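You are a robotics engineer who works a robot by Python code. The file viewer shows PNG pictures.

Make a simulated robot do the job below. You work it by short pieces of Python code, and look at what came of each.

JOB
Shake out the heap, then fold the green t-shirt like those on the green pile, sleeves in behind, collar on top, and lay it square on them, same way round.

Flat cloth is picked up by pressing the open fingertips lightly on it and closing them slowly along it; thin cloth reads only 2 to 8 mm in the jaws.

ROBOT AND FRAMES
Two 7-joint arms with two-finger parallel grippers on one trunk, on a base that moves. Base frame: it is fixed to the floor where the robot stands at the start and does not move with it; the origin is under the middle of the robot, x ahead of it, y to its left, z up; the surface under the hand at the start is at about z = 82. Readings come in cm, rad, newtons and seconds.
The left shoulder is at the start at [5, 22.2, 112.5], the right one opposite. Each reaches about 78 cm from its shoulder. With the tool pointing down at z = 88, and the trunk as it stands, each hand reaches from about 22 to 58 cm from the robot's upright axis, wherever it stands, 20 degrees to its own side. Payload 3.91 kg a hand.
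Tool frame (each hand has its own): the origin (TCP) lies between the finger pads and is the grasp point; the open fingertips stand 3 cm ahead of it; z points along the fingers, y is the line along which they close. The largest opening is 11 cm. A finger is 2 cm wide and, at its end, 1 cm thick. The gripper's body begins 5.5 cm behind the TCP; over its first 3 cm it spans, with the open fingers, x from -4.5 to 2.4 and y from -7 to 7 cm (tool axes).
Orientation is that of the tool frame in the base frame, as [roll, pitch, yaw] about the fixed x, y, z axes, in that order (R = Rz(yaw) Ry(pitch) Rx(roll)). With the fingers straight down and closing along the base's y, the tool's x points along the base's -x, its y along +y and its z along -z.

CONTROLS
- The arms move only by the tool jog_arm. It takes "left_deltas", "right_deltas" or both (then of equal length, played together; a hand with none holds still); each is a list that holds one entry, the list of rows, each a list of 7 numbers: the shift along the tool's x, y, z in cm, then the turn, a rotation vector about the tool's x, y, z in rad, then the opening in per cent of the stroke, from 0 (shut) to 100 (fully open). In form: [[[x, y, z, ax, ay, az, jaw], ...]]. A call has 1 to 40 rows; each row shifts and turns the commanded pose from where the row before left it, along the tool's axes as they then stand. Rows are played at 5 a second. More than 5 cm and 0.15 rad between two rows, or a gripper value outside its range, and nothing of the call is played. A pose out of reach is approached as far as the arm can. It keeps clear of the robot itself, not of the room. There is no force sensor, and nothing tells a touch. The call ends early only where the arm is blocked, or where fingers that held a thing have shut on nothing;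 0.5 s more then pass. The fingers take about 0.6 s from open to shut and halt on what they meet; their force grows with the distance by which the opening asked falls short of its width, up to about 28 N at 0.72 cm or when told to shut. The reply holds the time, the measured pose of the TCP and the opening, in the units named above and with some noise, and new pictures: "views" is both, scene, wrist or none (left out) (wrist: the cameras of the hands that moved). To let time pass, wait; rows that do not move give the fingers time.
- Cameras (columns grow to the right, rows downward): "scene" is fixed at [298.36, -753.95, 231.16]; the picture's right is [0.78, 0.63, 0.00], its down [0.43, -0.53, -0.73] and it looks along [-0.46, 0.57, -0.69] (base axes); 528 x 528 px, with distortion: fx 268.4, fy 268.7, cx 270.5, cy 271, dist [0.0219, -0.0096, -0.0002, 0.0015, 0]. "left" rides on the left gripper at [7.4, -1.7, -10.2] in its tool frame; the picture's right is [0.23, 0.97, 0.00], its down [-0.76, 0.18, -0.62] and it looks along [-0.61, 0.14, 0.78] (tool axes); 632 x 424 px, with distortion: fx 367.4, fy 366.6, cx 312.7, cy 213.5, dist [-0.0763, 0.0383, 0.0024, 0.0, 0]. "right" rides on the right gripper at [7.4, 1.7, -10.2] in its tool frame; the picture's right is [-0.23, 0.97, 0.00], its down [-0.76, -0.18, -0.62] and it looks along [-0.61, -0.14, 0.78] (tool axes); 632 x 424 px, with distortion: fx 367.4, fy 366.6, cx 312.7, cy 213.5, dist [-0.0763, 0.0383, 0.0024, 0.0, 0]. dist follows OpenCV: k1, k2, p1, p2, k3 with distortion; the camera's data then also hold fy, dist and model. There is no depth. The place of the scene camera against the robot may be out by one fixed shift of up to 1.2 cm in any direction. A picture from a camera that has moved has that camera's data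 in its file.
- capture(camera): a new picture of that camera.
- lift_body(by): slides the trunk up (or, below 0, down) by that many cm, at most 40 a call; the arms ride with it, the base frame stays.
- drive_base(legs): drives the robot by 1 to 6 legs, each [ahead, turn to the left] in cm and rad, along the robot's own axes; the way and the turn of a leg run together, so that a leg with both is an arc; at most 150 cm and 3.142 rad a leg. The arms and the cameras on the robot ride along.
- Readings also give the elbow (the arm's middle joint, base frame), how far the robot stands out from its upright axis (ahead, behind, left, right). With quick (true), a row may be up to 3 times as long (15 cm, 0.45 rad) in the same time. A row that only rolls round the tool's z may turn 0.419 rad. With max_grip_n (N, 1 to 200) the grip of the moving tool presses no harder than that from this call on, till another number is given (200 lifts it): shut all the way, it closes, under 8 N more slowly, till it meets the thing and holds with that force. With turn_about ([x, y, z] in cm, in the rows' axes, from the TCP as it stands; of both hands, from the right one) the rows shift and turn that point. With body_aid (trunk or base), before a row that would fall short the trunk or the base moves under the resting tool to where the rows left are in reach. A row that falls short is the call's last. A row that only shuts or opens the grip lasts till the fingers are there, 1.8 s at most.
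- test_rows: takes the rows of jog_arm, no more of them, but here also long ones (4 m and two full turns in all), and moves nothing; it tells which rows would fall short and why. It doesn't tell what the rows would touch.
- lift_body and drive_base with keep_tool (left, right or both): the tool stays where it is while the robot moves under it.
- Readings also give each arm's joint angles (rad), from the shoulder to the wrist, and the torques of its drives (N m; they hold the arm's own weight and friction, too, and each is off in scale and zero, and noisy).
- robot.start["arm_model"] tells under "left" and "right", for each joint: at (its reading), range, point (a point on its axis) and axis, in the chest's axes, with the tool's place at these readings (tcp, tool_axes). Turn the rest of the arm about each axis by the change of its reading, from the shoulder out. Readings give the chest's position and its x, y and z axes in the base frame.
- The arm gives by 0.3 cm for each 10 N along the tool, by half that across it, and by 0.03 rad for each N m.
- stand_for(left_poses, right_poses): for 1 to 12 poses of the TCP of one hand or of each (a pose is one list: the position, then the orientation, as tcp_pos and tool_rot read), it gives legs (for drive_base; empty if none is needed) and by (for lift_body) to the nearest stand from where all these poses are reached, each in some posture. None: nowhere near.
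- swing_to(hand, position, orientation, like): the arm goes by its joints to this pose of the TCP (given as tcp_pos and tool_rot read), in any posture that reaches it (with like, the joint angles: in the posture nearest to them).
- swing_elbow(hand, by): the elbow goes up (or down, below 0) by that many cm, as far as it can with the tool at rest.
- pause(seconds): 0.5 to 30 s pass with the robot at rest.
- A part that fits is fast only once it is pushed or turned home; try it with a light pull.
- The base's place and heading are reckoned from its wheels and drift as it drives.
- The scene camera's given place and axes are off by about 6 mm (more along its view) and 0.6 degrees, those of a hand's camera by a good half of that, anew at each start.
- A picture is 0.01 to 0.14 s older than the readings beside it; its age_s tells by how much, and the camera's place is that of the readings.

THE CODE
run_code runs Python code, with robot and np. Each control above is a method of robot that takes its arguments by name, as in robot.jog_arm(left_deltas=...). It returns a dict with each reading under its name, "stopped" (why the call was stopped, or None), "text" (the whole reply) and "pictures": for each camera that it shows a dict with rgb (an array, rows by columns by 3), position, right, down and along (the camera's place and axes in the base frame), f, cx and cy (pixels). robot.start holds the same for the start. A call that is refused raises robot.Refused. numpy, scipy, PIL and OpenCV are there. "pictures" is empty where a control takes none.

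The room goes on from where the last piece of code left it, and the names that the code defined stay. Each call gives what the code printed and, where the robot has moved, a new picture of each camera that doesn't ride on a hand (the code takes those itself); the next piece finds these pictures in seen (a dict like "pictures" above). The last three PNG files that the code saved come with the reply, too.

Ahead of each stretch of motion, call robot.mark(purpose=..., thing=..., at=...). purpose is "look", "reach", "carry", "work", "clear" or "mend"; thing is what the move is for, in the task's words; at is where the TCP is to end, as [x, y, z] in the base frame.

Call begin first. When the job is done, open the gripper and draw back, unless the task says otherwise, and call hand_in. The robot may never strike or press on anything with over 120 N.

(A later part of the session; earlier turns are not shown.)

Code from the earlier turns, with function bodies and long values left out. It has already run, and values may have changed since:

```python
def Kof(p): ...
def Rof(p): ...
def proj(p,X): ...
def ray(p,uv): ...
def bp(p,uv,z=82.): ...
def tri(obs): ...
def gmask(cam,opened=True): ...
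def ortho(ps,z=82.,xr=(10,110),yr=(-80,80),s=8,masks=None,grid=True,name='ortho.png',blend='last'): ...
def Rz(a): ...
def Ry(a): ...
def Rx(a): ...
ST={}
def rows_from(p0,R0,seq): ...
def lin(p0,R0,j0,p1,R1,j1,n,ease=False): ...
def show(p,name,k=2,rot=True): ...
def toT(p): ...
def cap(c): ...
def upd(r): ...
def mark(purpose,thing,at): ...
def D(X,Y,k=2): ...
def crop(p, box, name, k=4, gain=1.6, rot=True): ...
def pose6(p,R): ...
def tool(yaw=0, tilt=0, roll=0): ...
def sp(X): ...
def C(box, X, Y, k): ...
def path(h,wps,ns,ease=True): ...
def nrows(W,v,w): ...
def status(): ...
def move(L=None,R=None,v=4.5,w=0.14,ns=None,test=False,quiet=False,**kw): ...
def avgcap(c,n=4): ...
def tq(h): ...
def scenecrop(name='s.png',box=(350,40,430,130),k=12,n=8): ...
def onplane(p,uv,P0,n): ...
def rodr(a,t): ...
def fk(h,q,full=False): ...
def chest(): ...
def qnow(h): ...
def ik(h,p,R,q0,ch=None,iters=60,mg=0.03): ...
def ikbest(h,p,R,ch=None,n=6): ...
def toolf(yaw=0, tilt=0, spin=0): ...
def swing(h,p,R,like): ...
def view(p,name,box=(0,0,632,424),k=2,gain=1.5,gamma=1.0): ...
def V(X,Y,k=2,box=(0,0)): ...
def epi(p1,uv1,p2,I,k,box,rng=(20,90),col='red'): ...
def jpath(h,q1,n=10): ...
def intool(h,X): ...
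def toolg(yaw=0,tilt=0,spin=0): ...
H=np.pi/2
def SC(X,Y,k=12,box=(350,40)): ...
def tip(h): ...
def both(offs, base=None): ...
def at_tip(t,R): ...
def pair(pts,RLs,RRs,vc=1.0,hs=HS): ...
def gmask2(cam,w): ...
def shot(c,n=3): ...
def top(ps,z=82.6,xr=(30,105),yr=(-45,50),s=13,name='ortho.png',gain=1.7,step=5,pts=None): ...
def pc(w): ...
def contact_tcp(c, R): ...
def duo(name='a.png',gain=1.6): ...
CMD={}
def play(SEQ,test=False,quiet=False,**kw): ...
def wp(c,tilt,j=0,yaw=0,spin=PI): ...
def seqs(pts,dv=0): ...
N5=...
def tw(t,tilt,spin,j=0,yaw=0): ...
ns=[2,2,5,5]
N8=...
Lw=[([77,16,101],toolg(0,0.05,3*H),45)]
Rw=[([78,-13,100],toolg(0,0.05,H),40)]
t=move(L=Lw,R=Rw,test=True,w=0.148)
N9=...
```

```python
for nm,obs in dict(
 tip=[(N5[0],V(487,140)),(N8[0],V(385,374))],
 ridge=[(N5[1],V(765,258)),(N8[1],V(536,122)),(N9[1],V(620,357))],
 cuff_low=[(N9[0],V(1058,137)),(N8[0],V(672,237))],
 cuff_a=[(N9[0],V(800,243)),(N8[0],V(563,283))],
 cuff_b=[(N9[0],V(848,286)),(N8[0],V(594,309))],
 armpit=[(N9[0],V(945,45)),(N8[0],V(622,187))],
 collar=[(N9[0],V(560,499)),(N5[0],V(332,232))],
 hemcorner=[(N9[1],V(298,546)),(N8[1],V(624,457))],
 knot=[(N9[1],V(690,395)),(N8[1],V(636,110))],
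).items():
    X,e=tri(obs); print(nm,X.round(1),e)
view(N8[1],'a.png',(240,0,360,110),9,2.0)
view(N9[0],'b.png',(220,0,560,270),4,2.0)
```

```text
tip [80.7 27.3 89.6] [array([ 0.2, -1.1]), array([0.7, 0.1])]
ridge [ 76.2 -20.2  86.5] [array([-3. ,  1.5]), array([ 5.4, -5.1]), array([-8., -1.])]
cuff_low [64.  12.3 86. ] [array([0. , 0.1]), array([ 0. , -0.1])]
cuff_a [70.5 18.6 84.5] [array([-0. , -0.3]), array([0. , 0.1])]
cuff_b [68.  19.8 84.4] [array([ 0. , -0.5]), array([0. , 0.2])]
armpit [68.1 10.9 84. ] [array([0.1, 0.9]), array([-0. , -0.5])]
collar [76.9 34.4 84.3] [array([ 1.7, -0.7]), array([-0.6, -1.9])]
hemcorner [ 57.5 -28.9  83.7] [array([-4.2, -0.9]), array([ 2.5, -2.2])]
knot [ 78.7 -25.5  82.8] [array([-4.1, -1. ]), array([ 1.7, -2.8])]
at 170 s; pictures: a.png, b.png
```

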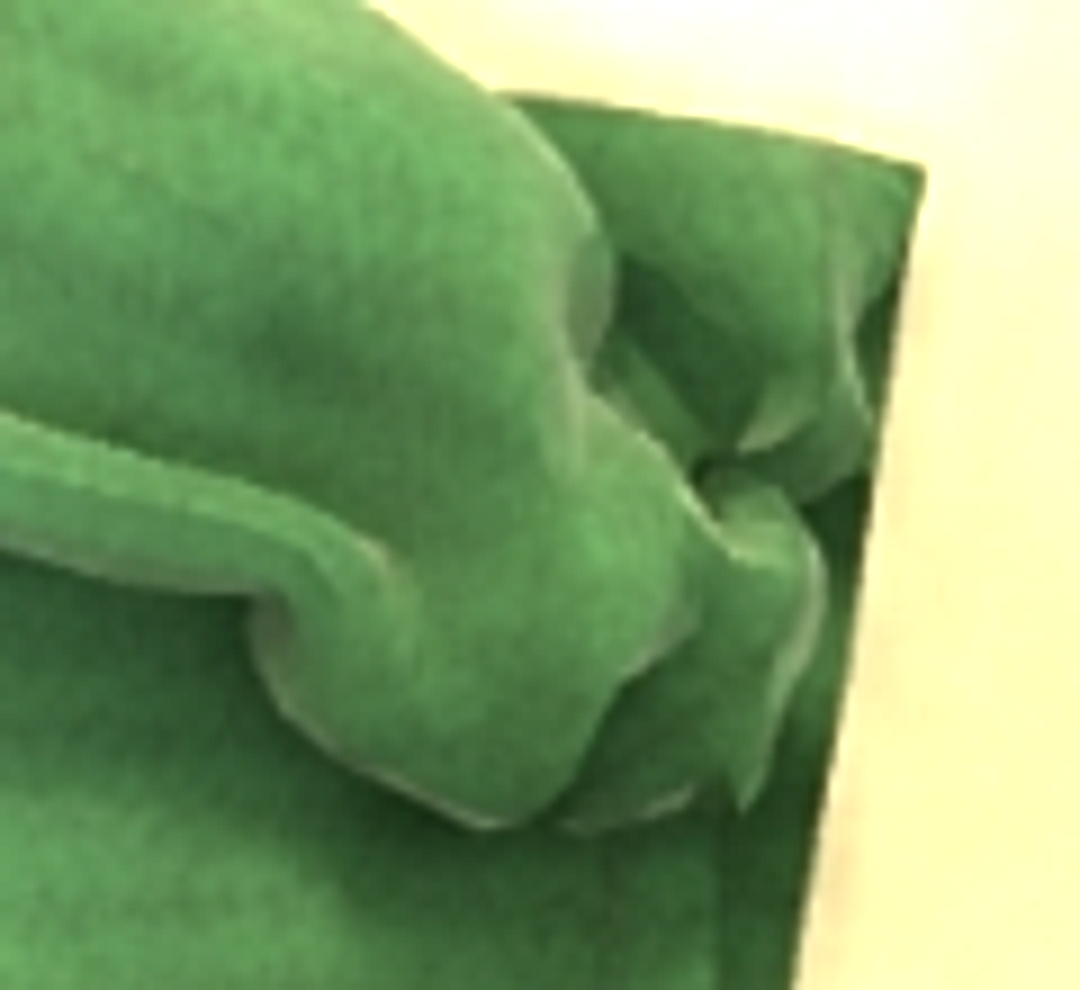

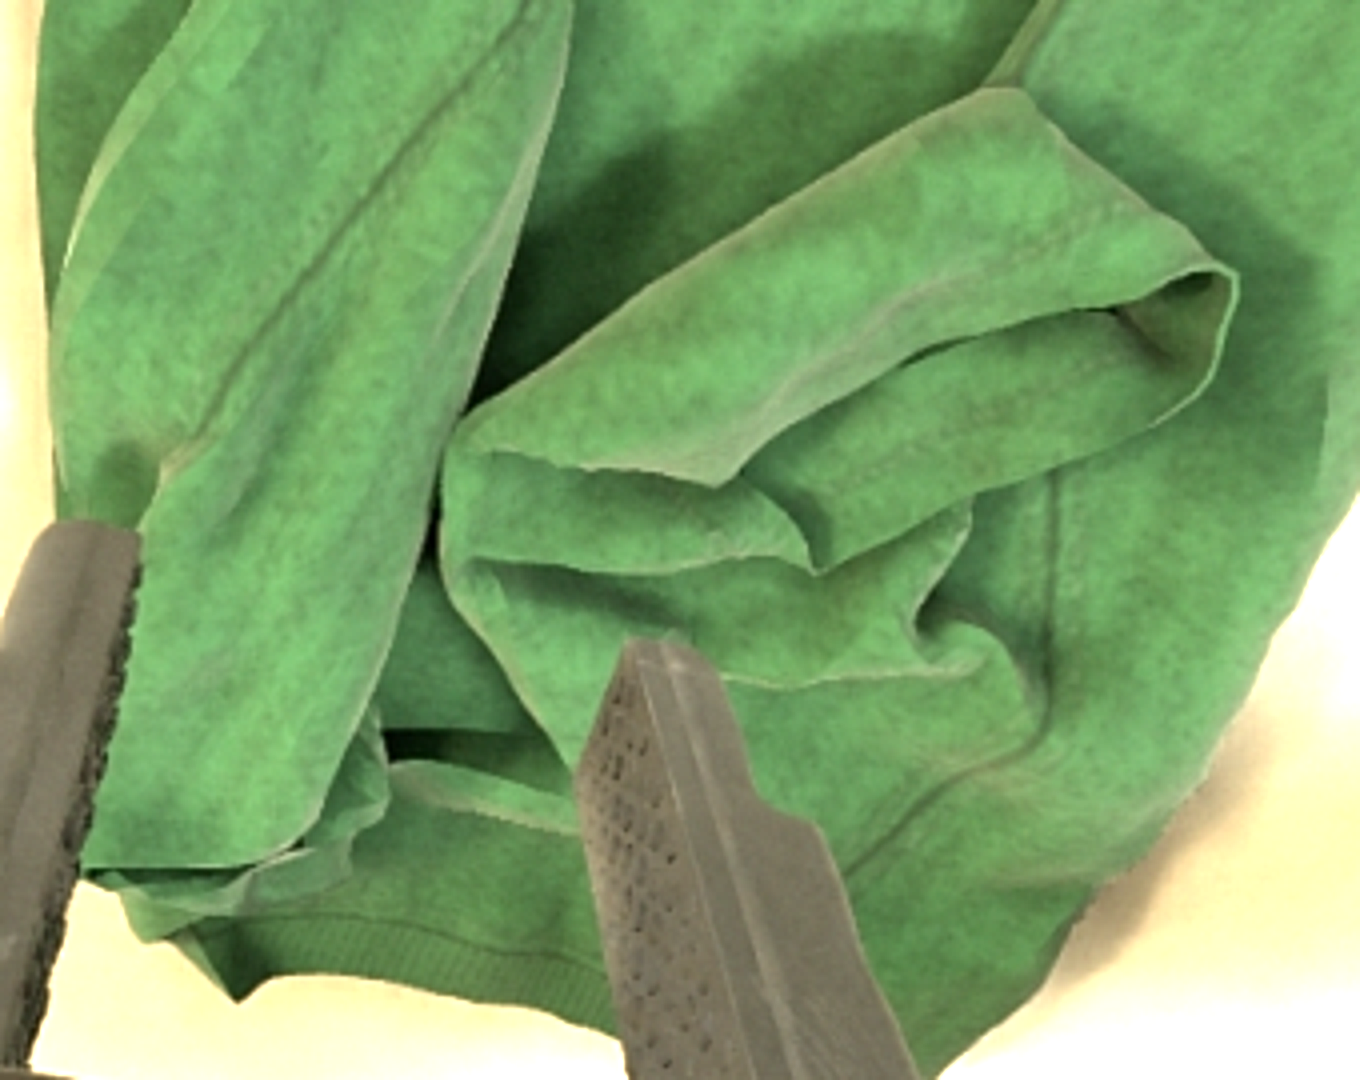

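```python
Lw=[tw([79.9,26.6,93],0,3*H,pc(6.5)),tw([79.9,26.6,87.0],0,3*H,pc(6.5))]
Rw=[tw([76.8,-19.8,91],0,H,pc(4.6)),tw([76.8,-19.8,84.6],0,H,pc(4.6))]
t=move(L=Lw,R=Rw,ns=[3,3],test=True)
if 'every row' in t:
    mark('reach','green t-shirt (far flap edge)',Rw[-1][0])
    move(L=Lw,R=Rw,ns=[3,3])
    N10=[shot('left',2),shot('right',2)]
    view(N10[0],'l.png',gain=1.7); view(N10[1],'r.png',gain=1.7)
```

```text
6 rows: every row is in reach
left [79.89 26.64 90.  ] z [-0.  0. -1.] y [-1.  0.  0.] open 6.51 q [ 1.68  0.67 -1.82  1.23 -1.43  1.43 -1.04] elb [ 54.  39. 113.]
right [ 76.78 -19.85  87.61] z [ 0. -0. -1.] y [ 1. -0.  0.] open 4.44 q [ 1.71  0.62 -1.92  1.43 -1.42  1.32 -0.8 ] elb [ 55. -38. 113.]
base [25.4  0.3] 0.004 chest z 110.51 out [61.0, 29.0, 46.0, 45.0] t 171.9 stopped None
at 172 s; pictures: scene, l.png, r.png
```

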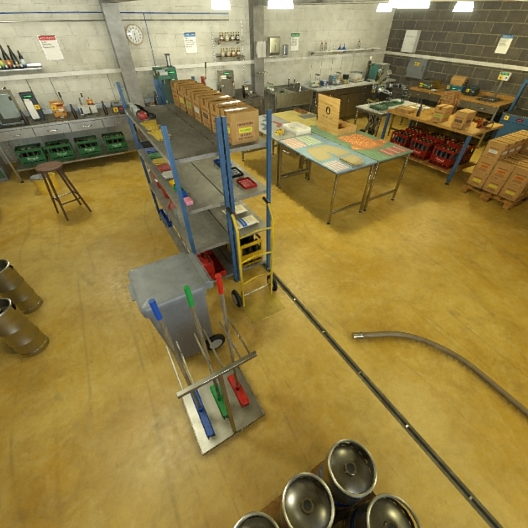

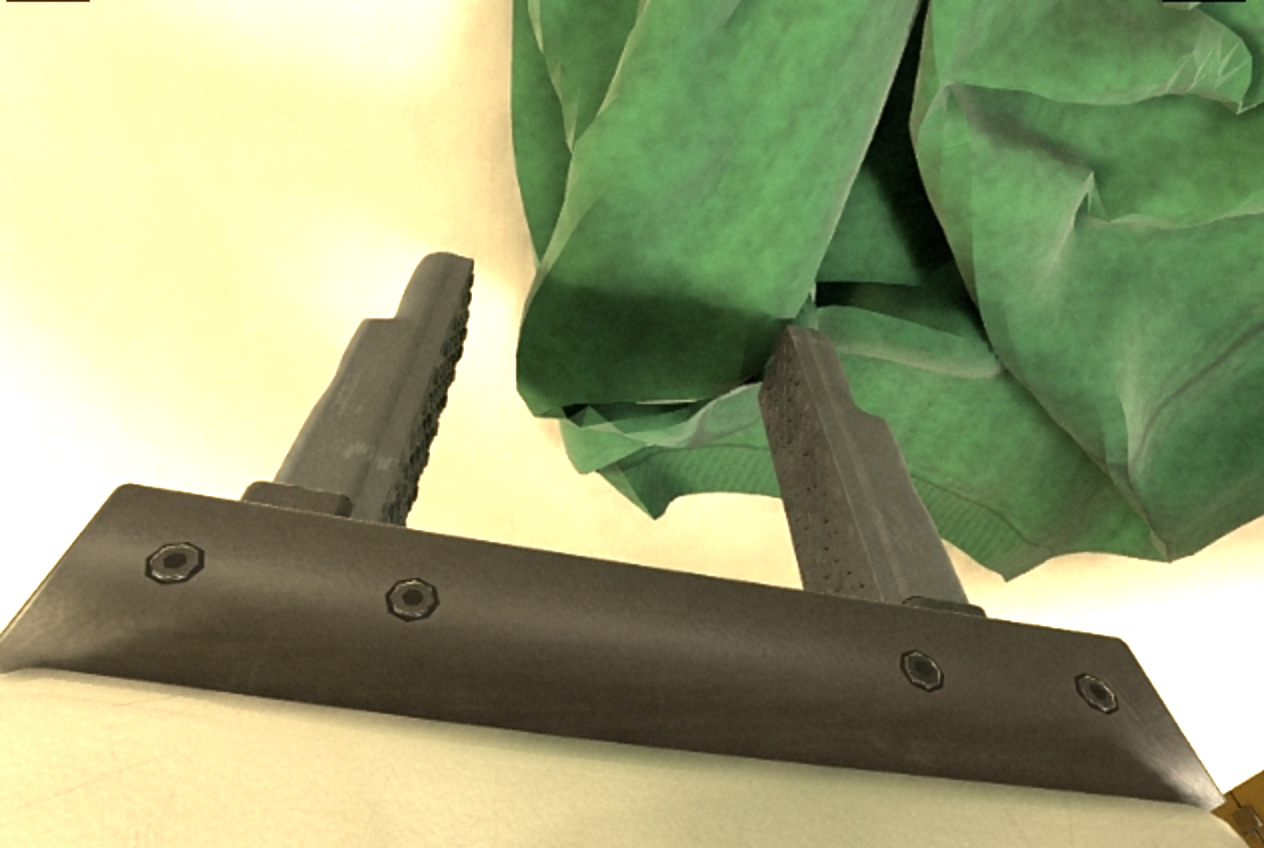

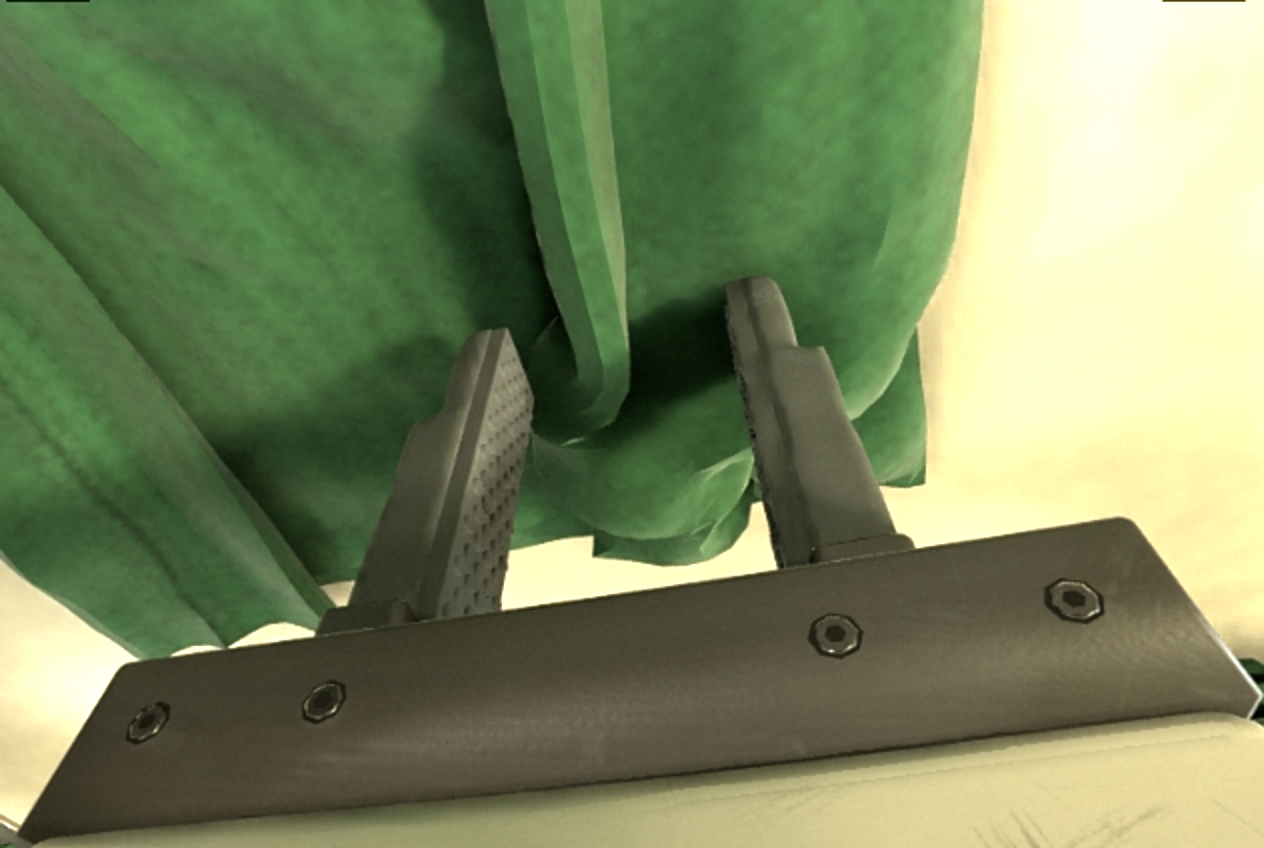

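```python
print(tri([(N10[0],V(533,416)),(N9[0],V(483,437))]), tri([(N10[1],V(628,385)),(N9[1],V(622,355))]))
move(L=[(None,None,0)],R=[(None,None,0)],ns=[4],quiet=True)
print(ST['r']['left_opening'],ST['r']['right_opening'])
if min(ST['r']['left_opening'],ST['r']['right_opening'])>0.1:
    mark('work','green t-shirt (straighten the far flap)',[76,-21,87.5])
    Lw=[tw([82.5,27.6,89.3],0.05,3*H),tw([85.2,28.2,89.6],0.12,3*H)]
    Rw=[tw([78.5,-20.3,88],0.05,H),tw([82.5,-20.8,90],0.1,H)]
    move(L=Lw,R=Rw,ns=[3,3])
N10=[shot('left',2),shot('right',2)]
view(N10[0],'l.png',gain=1.7); view(N10[1],'r.png',gain=1.7)
```

```text
(array([81.36859613, 31.99229874, 83.83751624]), [array([0.1, 0.5]), array([-0.1, -0.3])]) (array([ 76.65309113, -21.13839602,  85.22729428]), [array([1.9, 1.3]), array([-1. , -0.7])])
0.34 0.24
left [84.85 28.2  92.54] z [ 0.12 -0.01 -0.99] y [-0.99  0.   -0.12] open 0.34 q [ 1.69  0.61 -1.78  1.02 -1.46  1.39 -1.17] elb [ 55.  38. 113.]
right [ 82.18 -20.78  93.01] z [ 0.1  -0.   -0.99] y [ 0.99 -0.    0.1 ] open 0.24 q [ 1.76  0.56 -1.86  1.22 -1.41  1.37 -0.92] elb [ 56. -36. 115.]
base [25.4  0.3] 0.004 chest z 110.51 out [65.0, 29.0, 44.0, 43.0] t 180.4 stopped None
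at 181 s; pictures: scene, l.png, r.png
```

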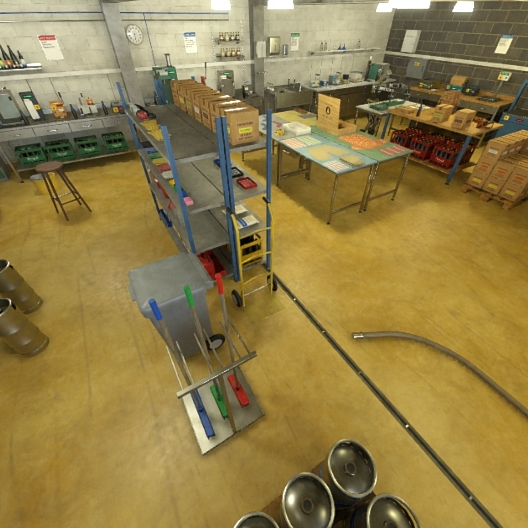

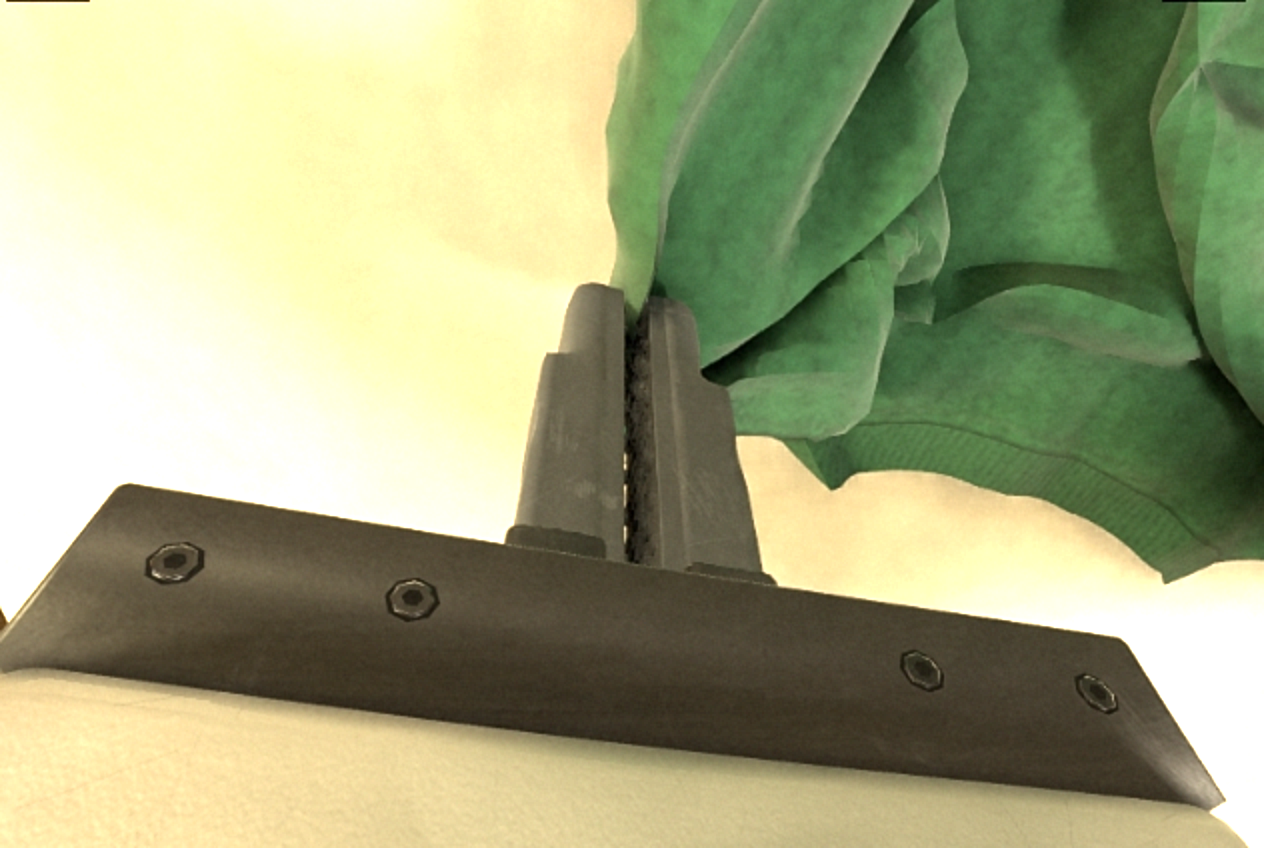

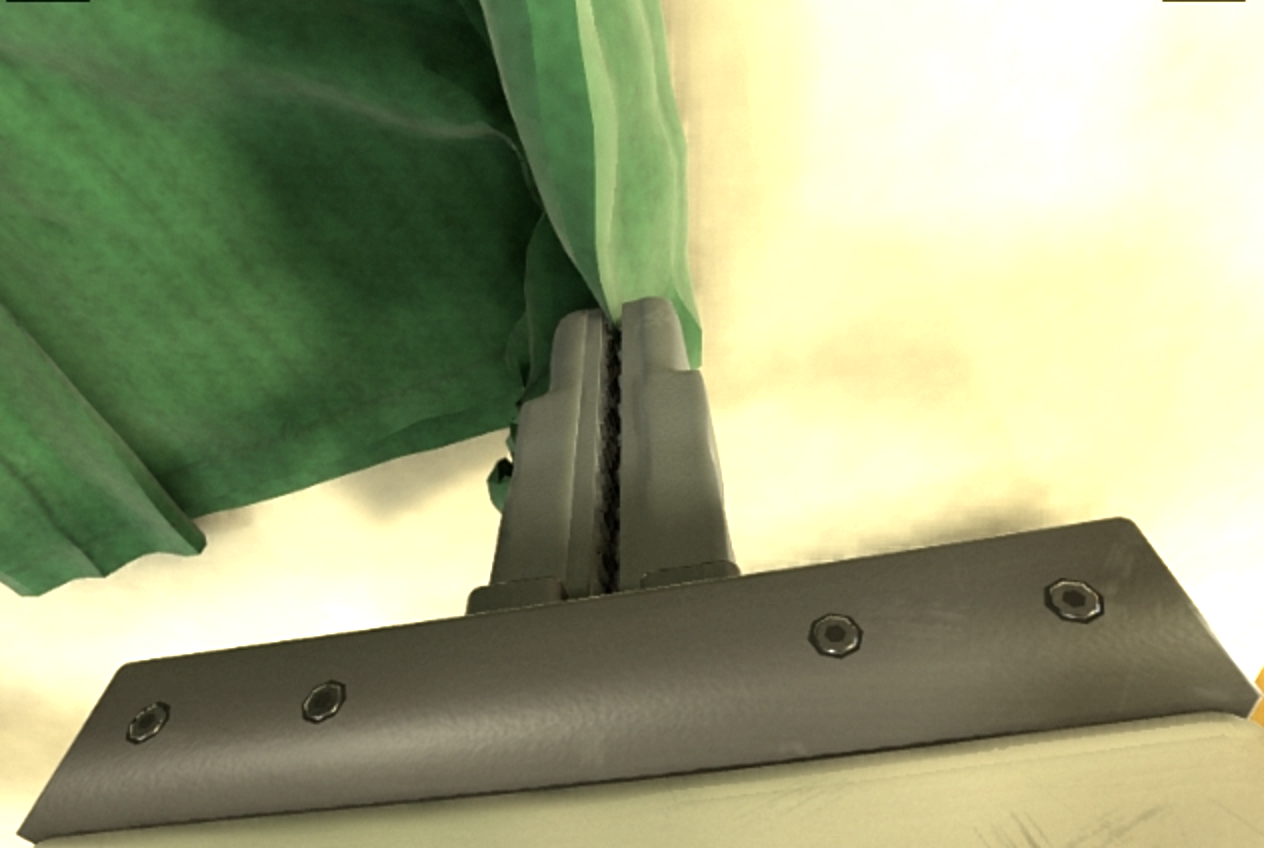

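```python
Lw=[tw([86.5,28.6,93],0.12,3*H)]; Rw=[tw([84,-21,91.2],0.1,H)]
move(L=Lw,R=Rw,ns=[3])
N11=[shot('left',2),shot('right',2)]
view(N11[0],'l.png',gain=1.7); view(N11[1],'r.png',gain=1.7); top(N11,z=83,xr=(55,95),yr=(-42,42),s=15)
```

```text
left [86.07 28.53 95.96] z [ 0.12 -0.01 -0.99] y [-0.99  0.   -0.12] open 0.34 q [ 1.73  0.55 -1.76  0.9  -1.44  1.46 -1.24] elb [ 56.  36. 114.]
right [ 83.74 -21.    94.23] z [ 0.1 -0.  -1. ] y [ 1.  -0.   0.1] open 0.24 q [ 1.76  0.51 -1.85  1.11 -1.4   1.4  -0.99] elb [ 57. -35. 115.]
base [25.4  0.3] 0.004 chest z 110.51 out [66.0, 29.0, 42.0, 42.0] t 181.8 stopped None
at 182 s; pictures: scene, l.png, r.png, ortho.png
```

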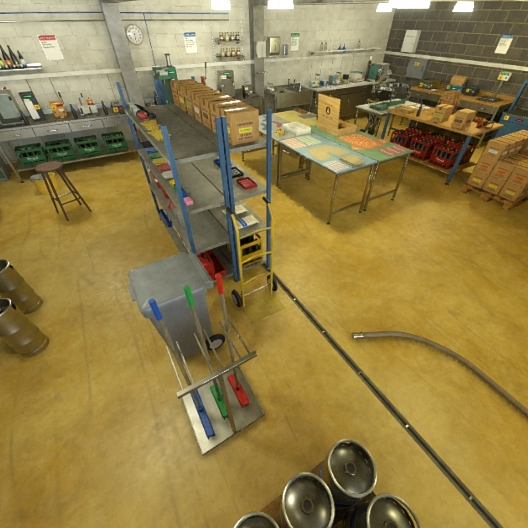

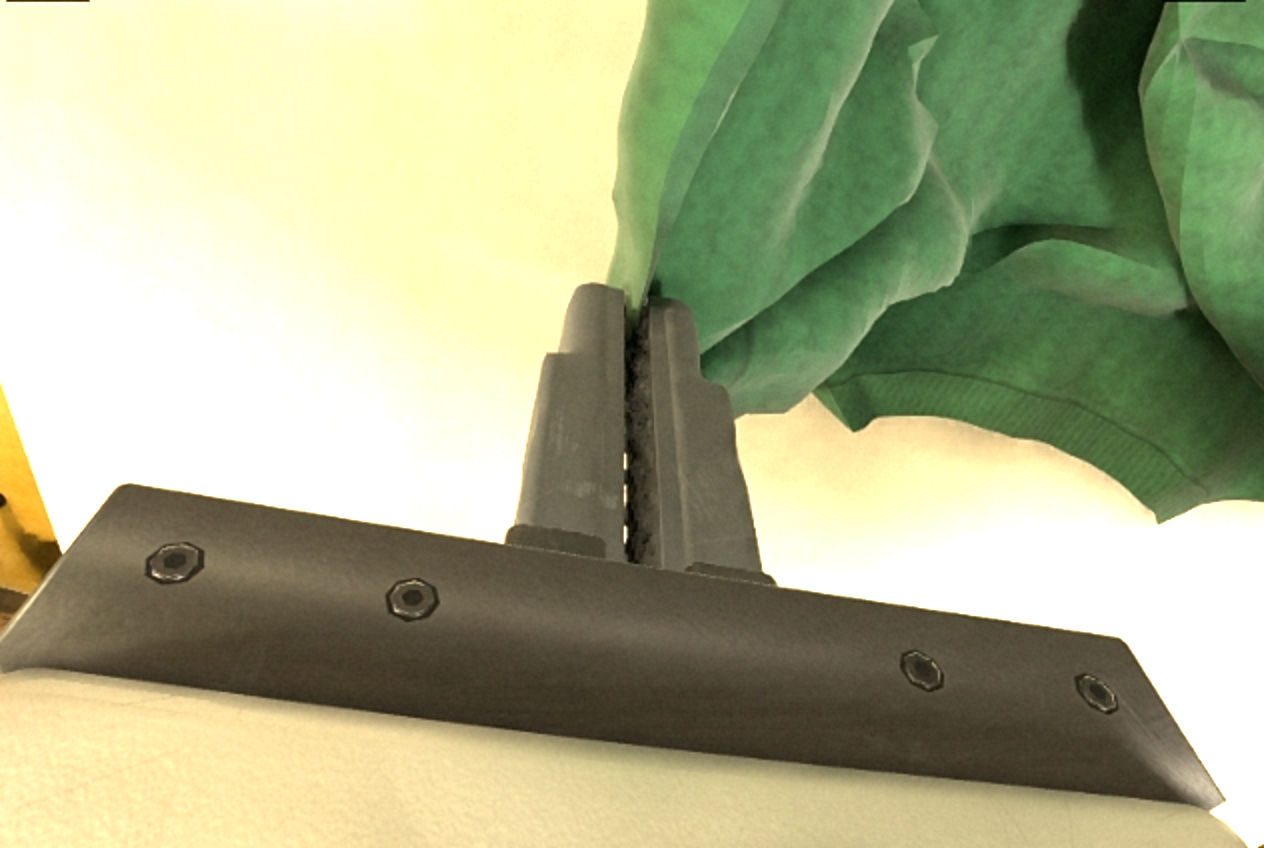

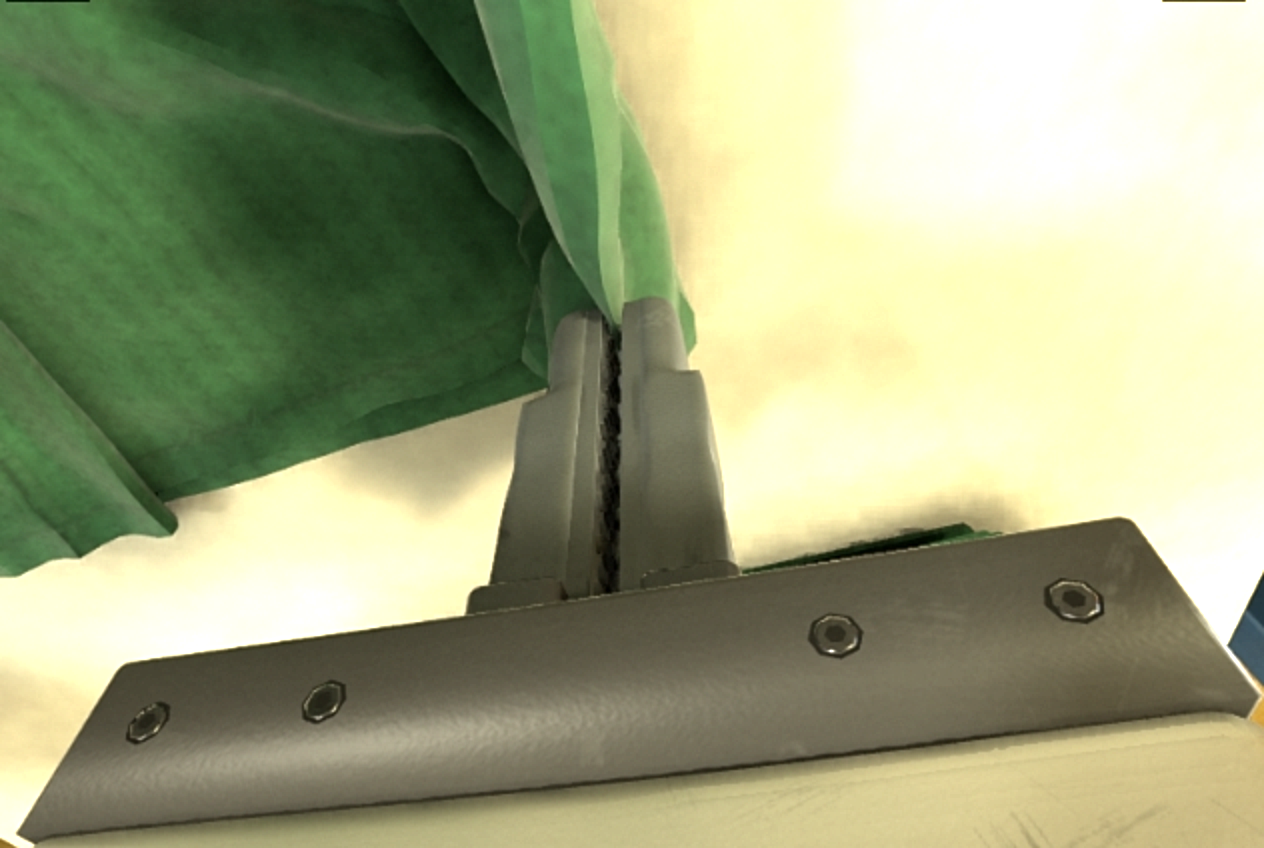

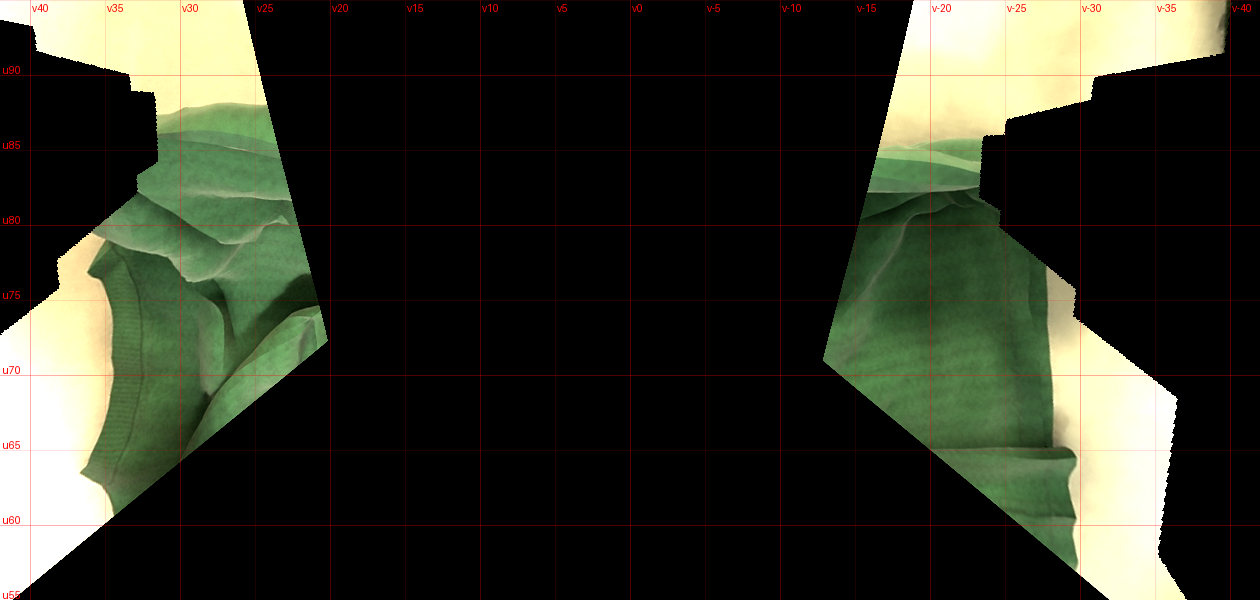

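```python
Lw=[tw([85.5,28.6,91.2],0.15,3*H),tw([82,28.6,90.6],0.25,3*H),tw([78.4,28.6,88.6],0.35,3*H),tw([76,28.6,85.3],0.45,3*H)]
Rw=[tw([83.5,-21,91],0.15,H),tw([80.8,-21,90.2],0.25,H),tw([77.6,-21,88],0.35,H),tw([75.4,-21,85.0],0.45,H)]
t=move(L=Lw,R=Rw,ns=[2,2,2,3],test=True)
if 'every row' in t:
    move(L=Lw,R=Rw,ns=[2,2,2,3])
    N11=[shot('left',2),shot('right',2)]
    view(N11[0],'l.png',gain=1.7); view(N11[1],'r.png',gain=1.7); top(N11,z=83.2,xr=(55,95),yr=(-42,42),s=15)
```

```text
9 rows: every row is in reach
left [74.71 28.58 88.03] z [ 0.43 -0.   -0.9 ] y [-0.9   0.   -0.43] open 0.34 q [ 1.7   1.07 -1.91  1.89 -1.95  1.04 -0.63] elb [ 46.  47. 112.]
right [ 74.14 -20.97  87.73] z [ 0.43  0.   -0.9 ] y [ 0.9  -0.    0.43] open 0.24 q [ 1.77  0.87 -2.01  1.94 -2.    1.06 -0.34] elb [ 50. -44. 114.]
base [25.4  0.3] 0.004 chest z 110.59 out [52.0, 29.0, 54.0, 51.0] t 184.7 stopped None
at 185 s; pictures: scene, l.png, r.png, ortho.png
```

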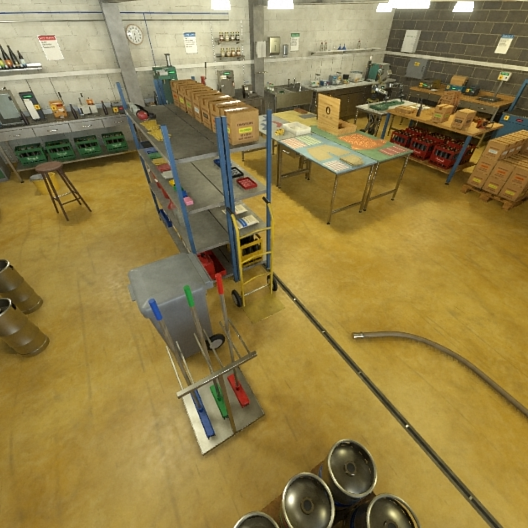

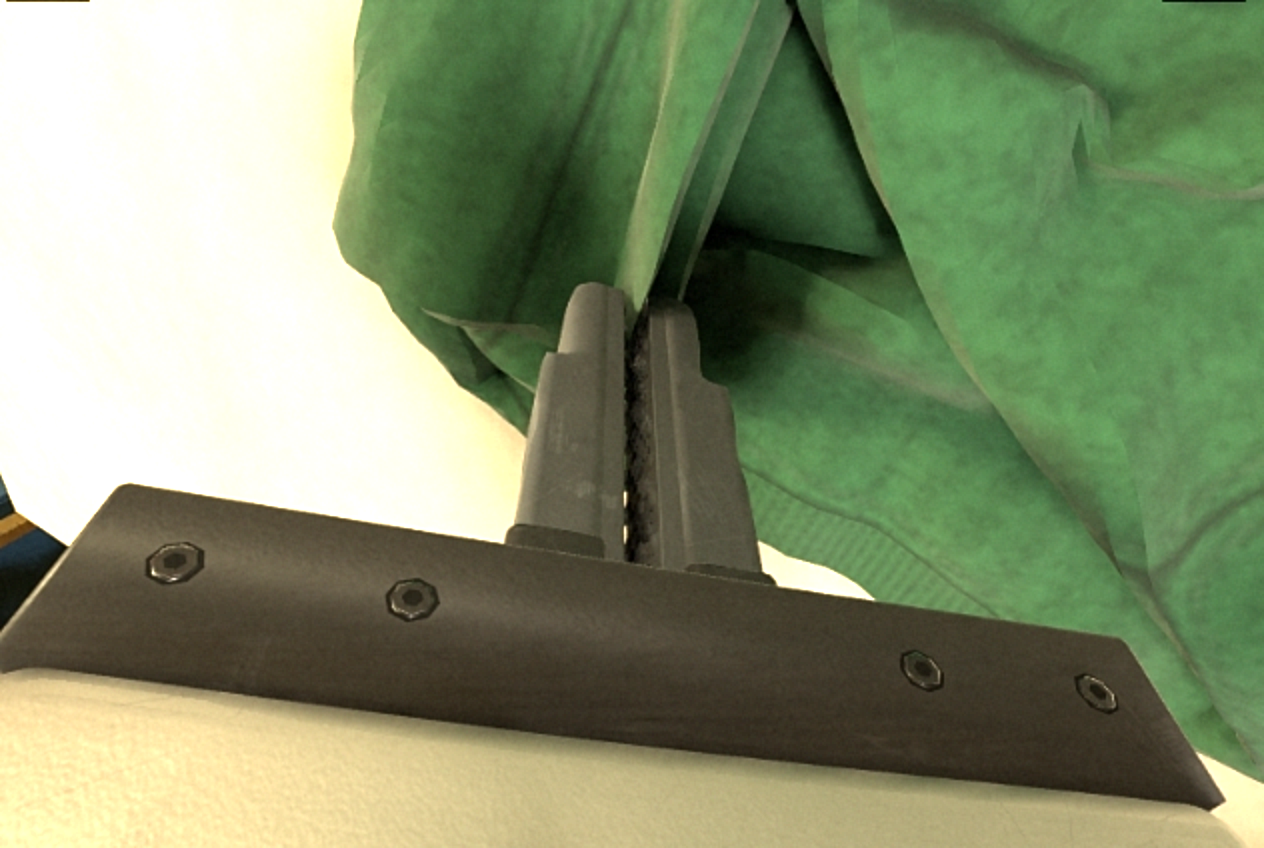

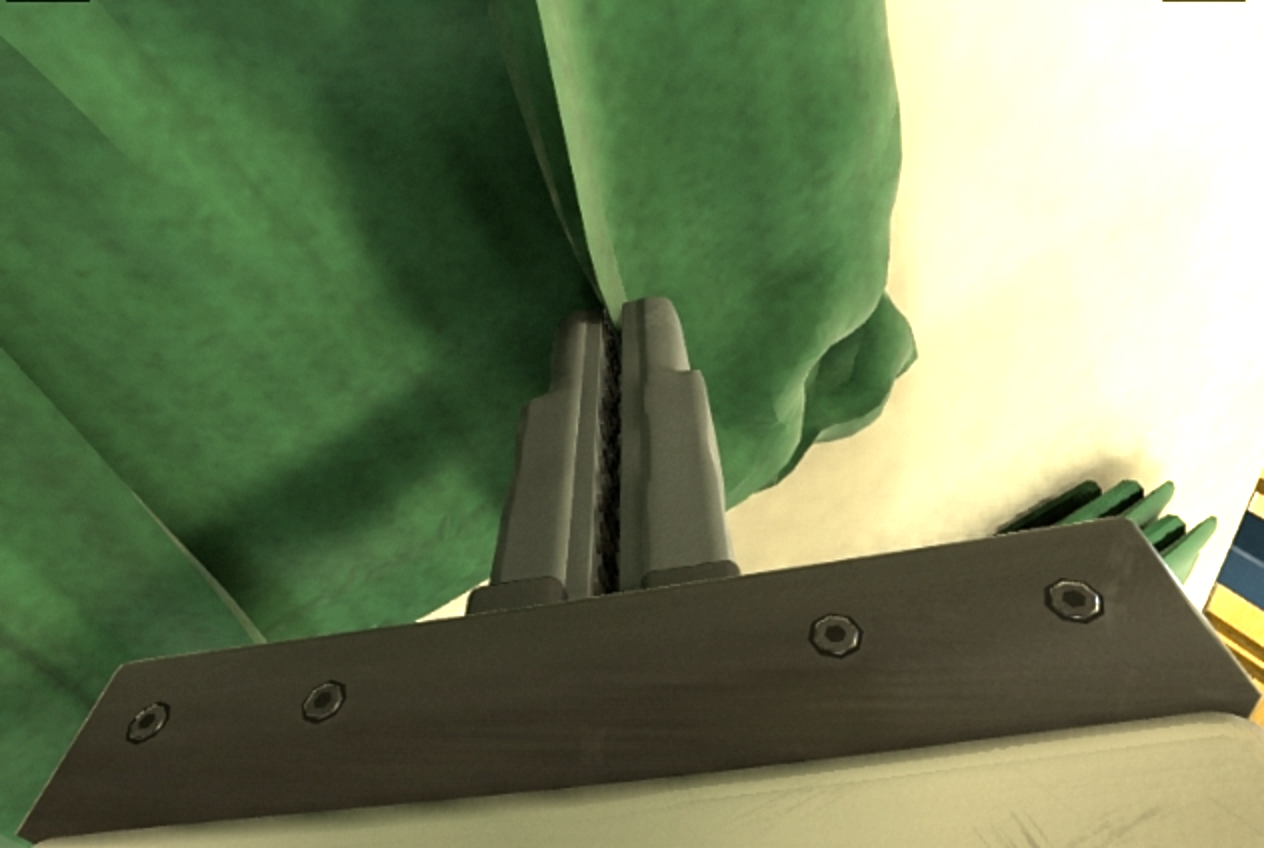

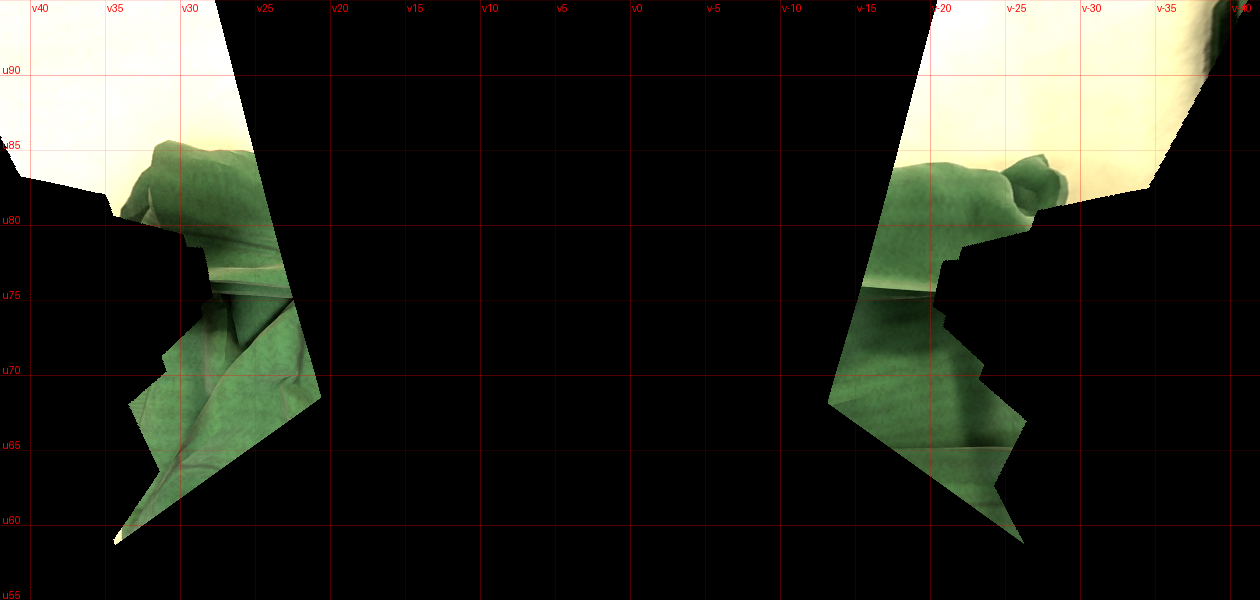

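```python
status()
Lw=[tw([74.6,28.6,84.9],0.45,3*H)]; Rw=[tw([75.2,-21,84.7],0.45,H)]
move(L=Lw,R=Rw,ns=[2],quiet=True)
mark('clear','green t-shirt (far flap)',[68,8,104])
Lw=[tw([74.3,28.6,85.1],0.45,3*H,20),tw([71.5,28.6,87],0.42,3*H,30),tw([69,20,97],0.25,3*H,40),tw([68,6,104],0.1,3*H,40)]
Rw=[tw([74.9,-21,84.9],0.45,H,20),tw([72,-21,86.8],0.42,H,30),tw([70,-21,97],0.45,2.05,40),tw([69,-20,110],0.6,2.55,40)]
ns=[2,2,4,4]
t=move(L=Lw,R=Rw,ns=ns,test=True)
if 'every row' in t:
    move(L=Lw,R=Rw,ns=ns)
    N12=[shot('left'),shot('right')]
    view(N12[0],'l.png',gain=1.6); view(N12[1],'r.png',gain=1.6); top(N12,z=83.4,xr=(50,95),yr=(-42,42),s=15)
```

```text
left [74.7 28.6 88. ] z [ 0.43  0.   -0.9 ] y [-0.9  -0.   -0.43] open 0.34 q [ 1.7   1.07 -1.91  1.89 -1.95  1.04 -0.63] elb [ 46.  47. 112.]
right [ 74.1 -21.   87.7] z [ 0.43  0.   -0.9 ] y [0.9  0.   0.43] open 0.24 q [ 1.77  0.87 -2.01  1.94 -2.    1.06 -0.34] elb [ 50. -44. 114.]
base [25.4  0.3] 0.004 chest z 110.59 out [52.0, 29.0, 54.0, 51.0] t 184.7 stopped None
12 rows: every row is in reach
left [ 67.68   5.99 107.08] z [ 0.1  0.  -1. ] y [-1.  -0.  -0.1] open 4.41 q [ 2.03  0.42 -1.63  1.67 -1.24  1.63 -0.33] elb [ 55.  32. 123.]
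right [ 67.24 -20.01 112.55] z [ 0.57 -0.   -0.82] y [ 0.46 -0.83  0.32] open 4.46 q [ 2.24  0.97 -1.67  2.13 -1.56  1.52  0.57] elb [ 45. -46. 122.]
base [25.4  0.3] 0.004 chest z 110.55 out [48.0, 29.0, 38.0, 52.0] t 188.7 stopped None
at 189 s; pictures: scene, l.png, r.png, ortho.png
```

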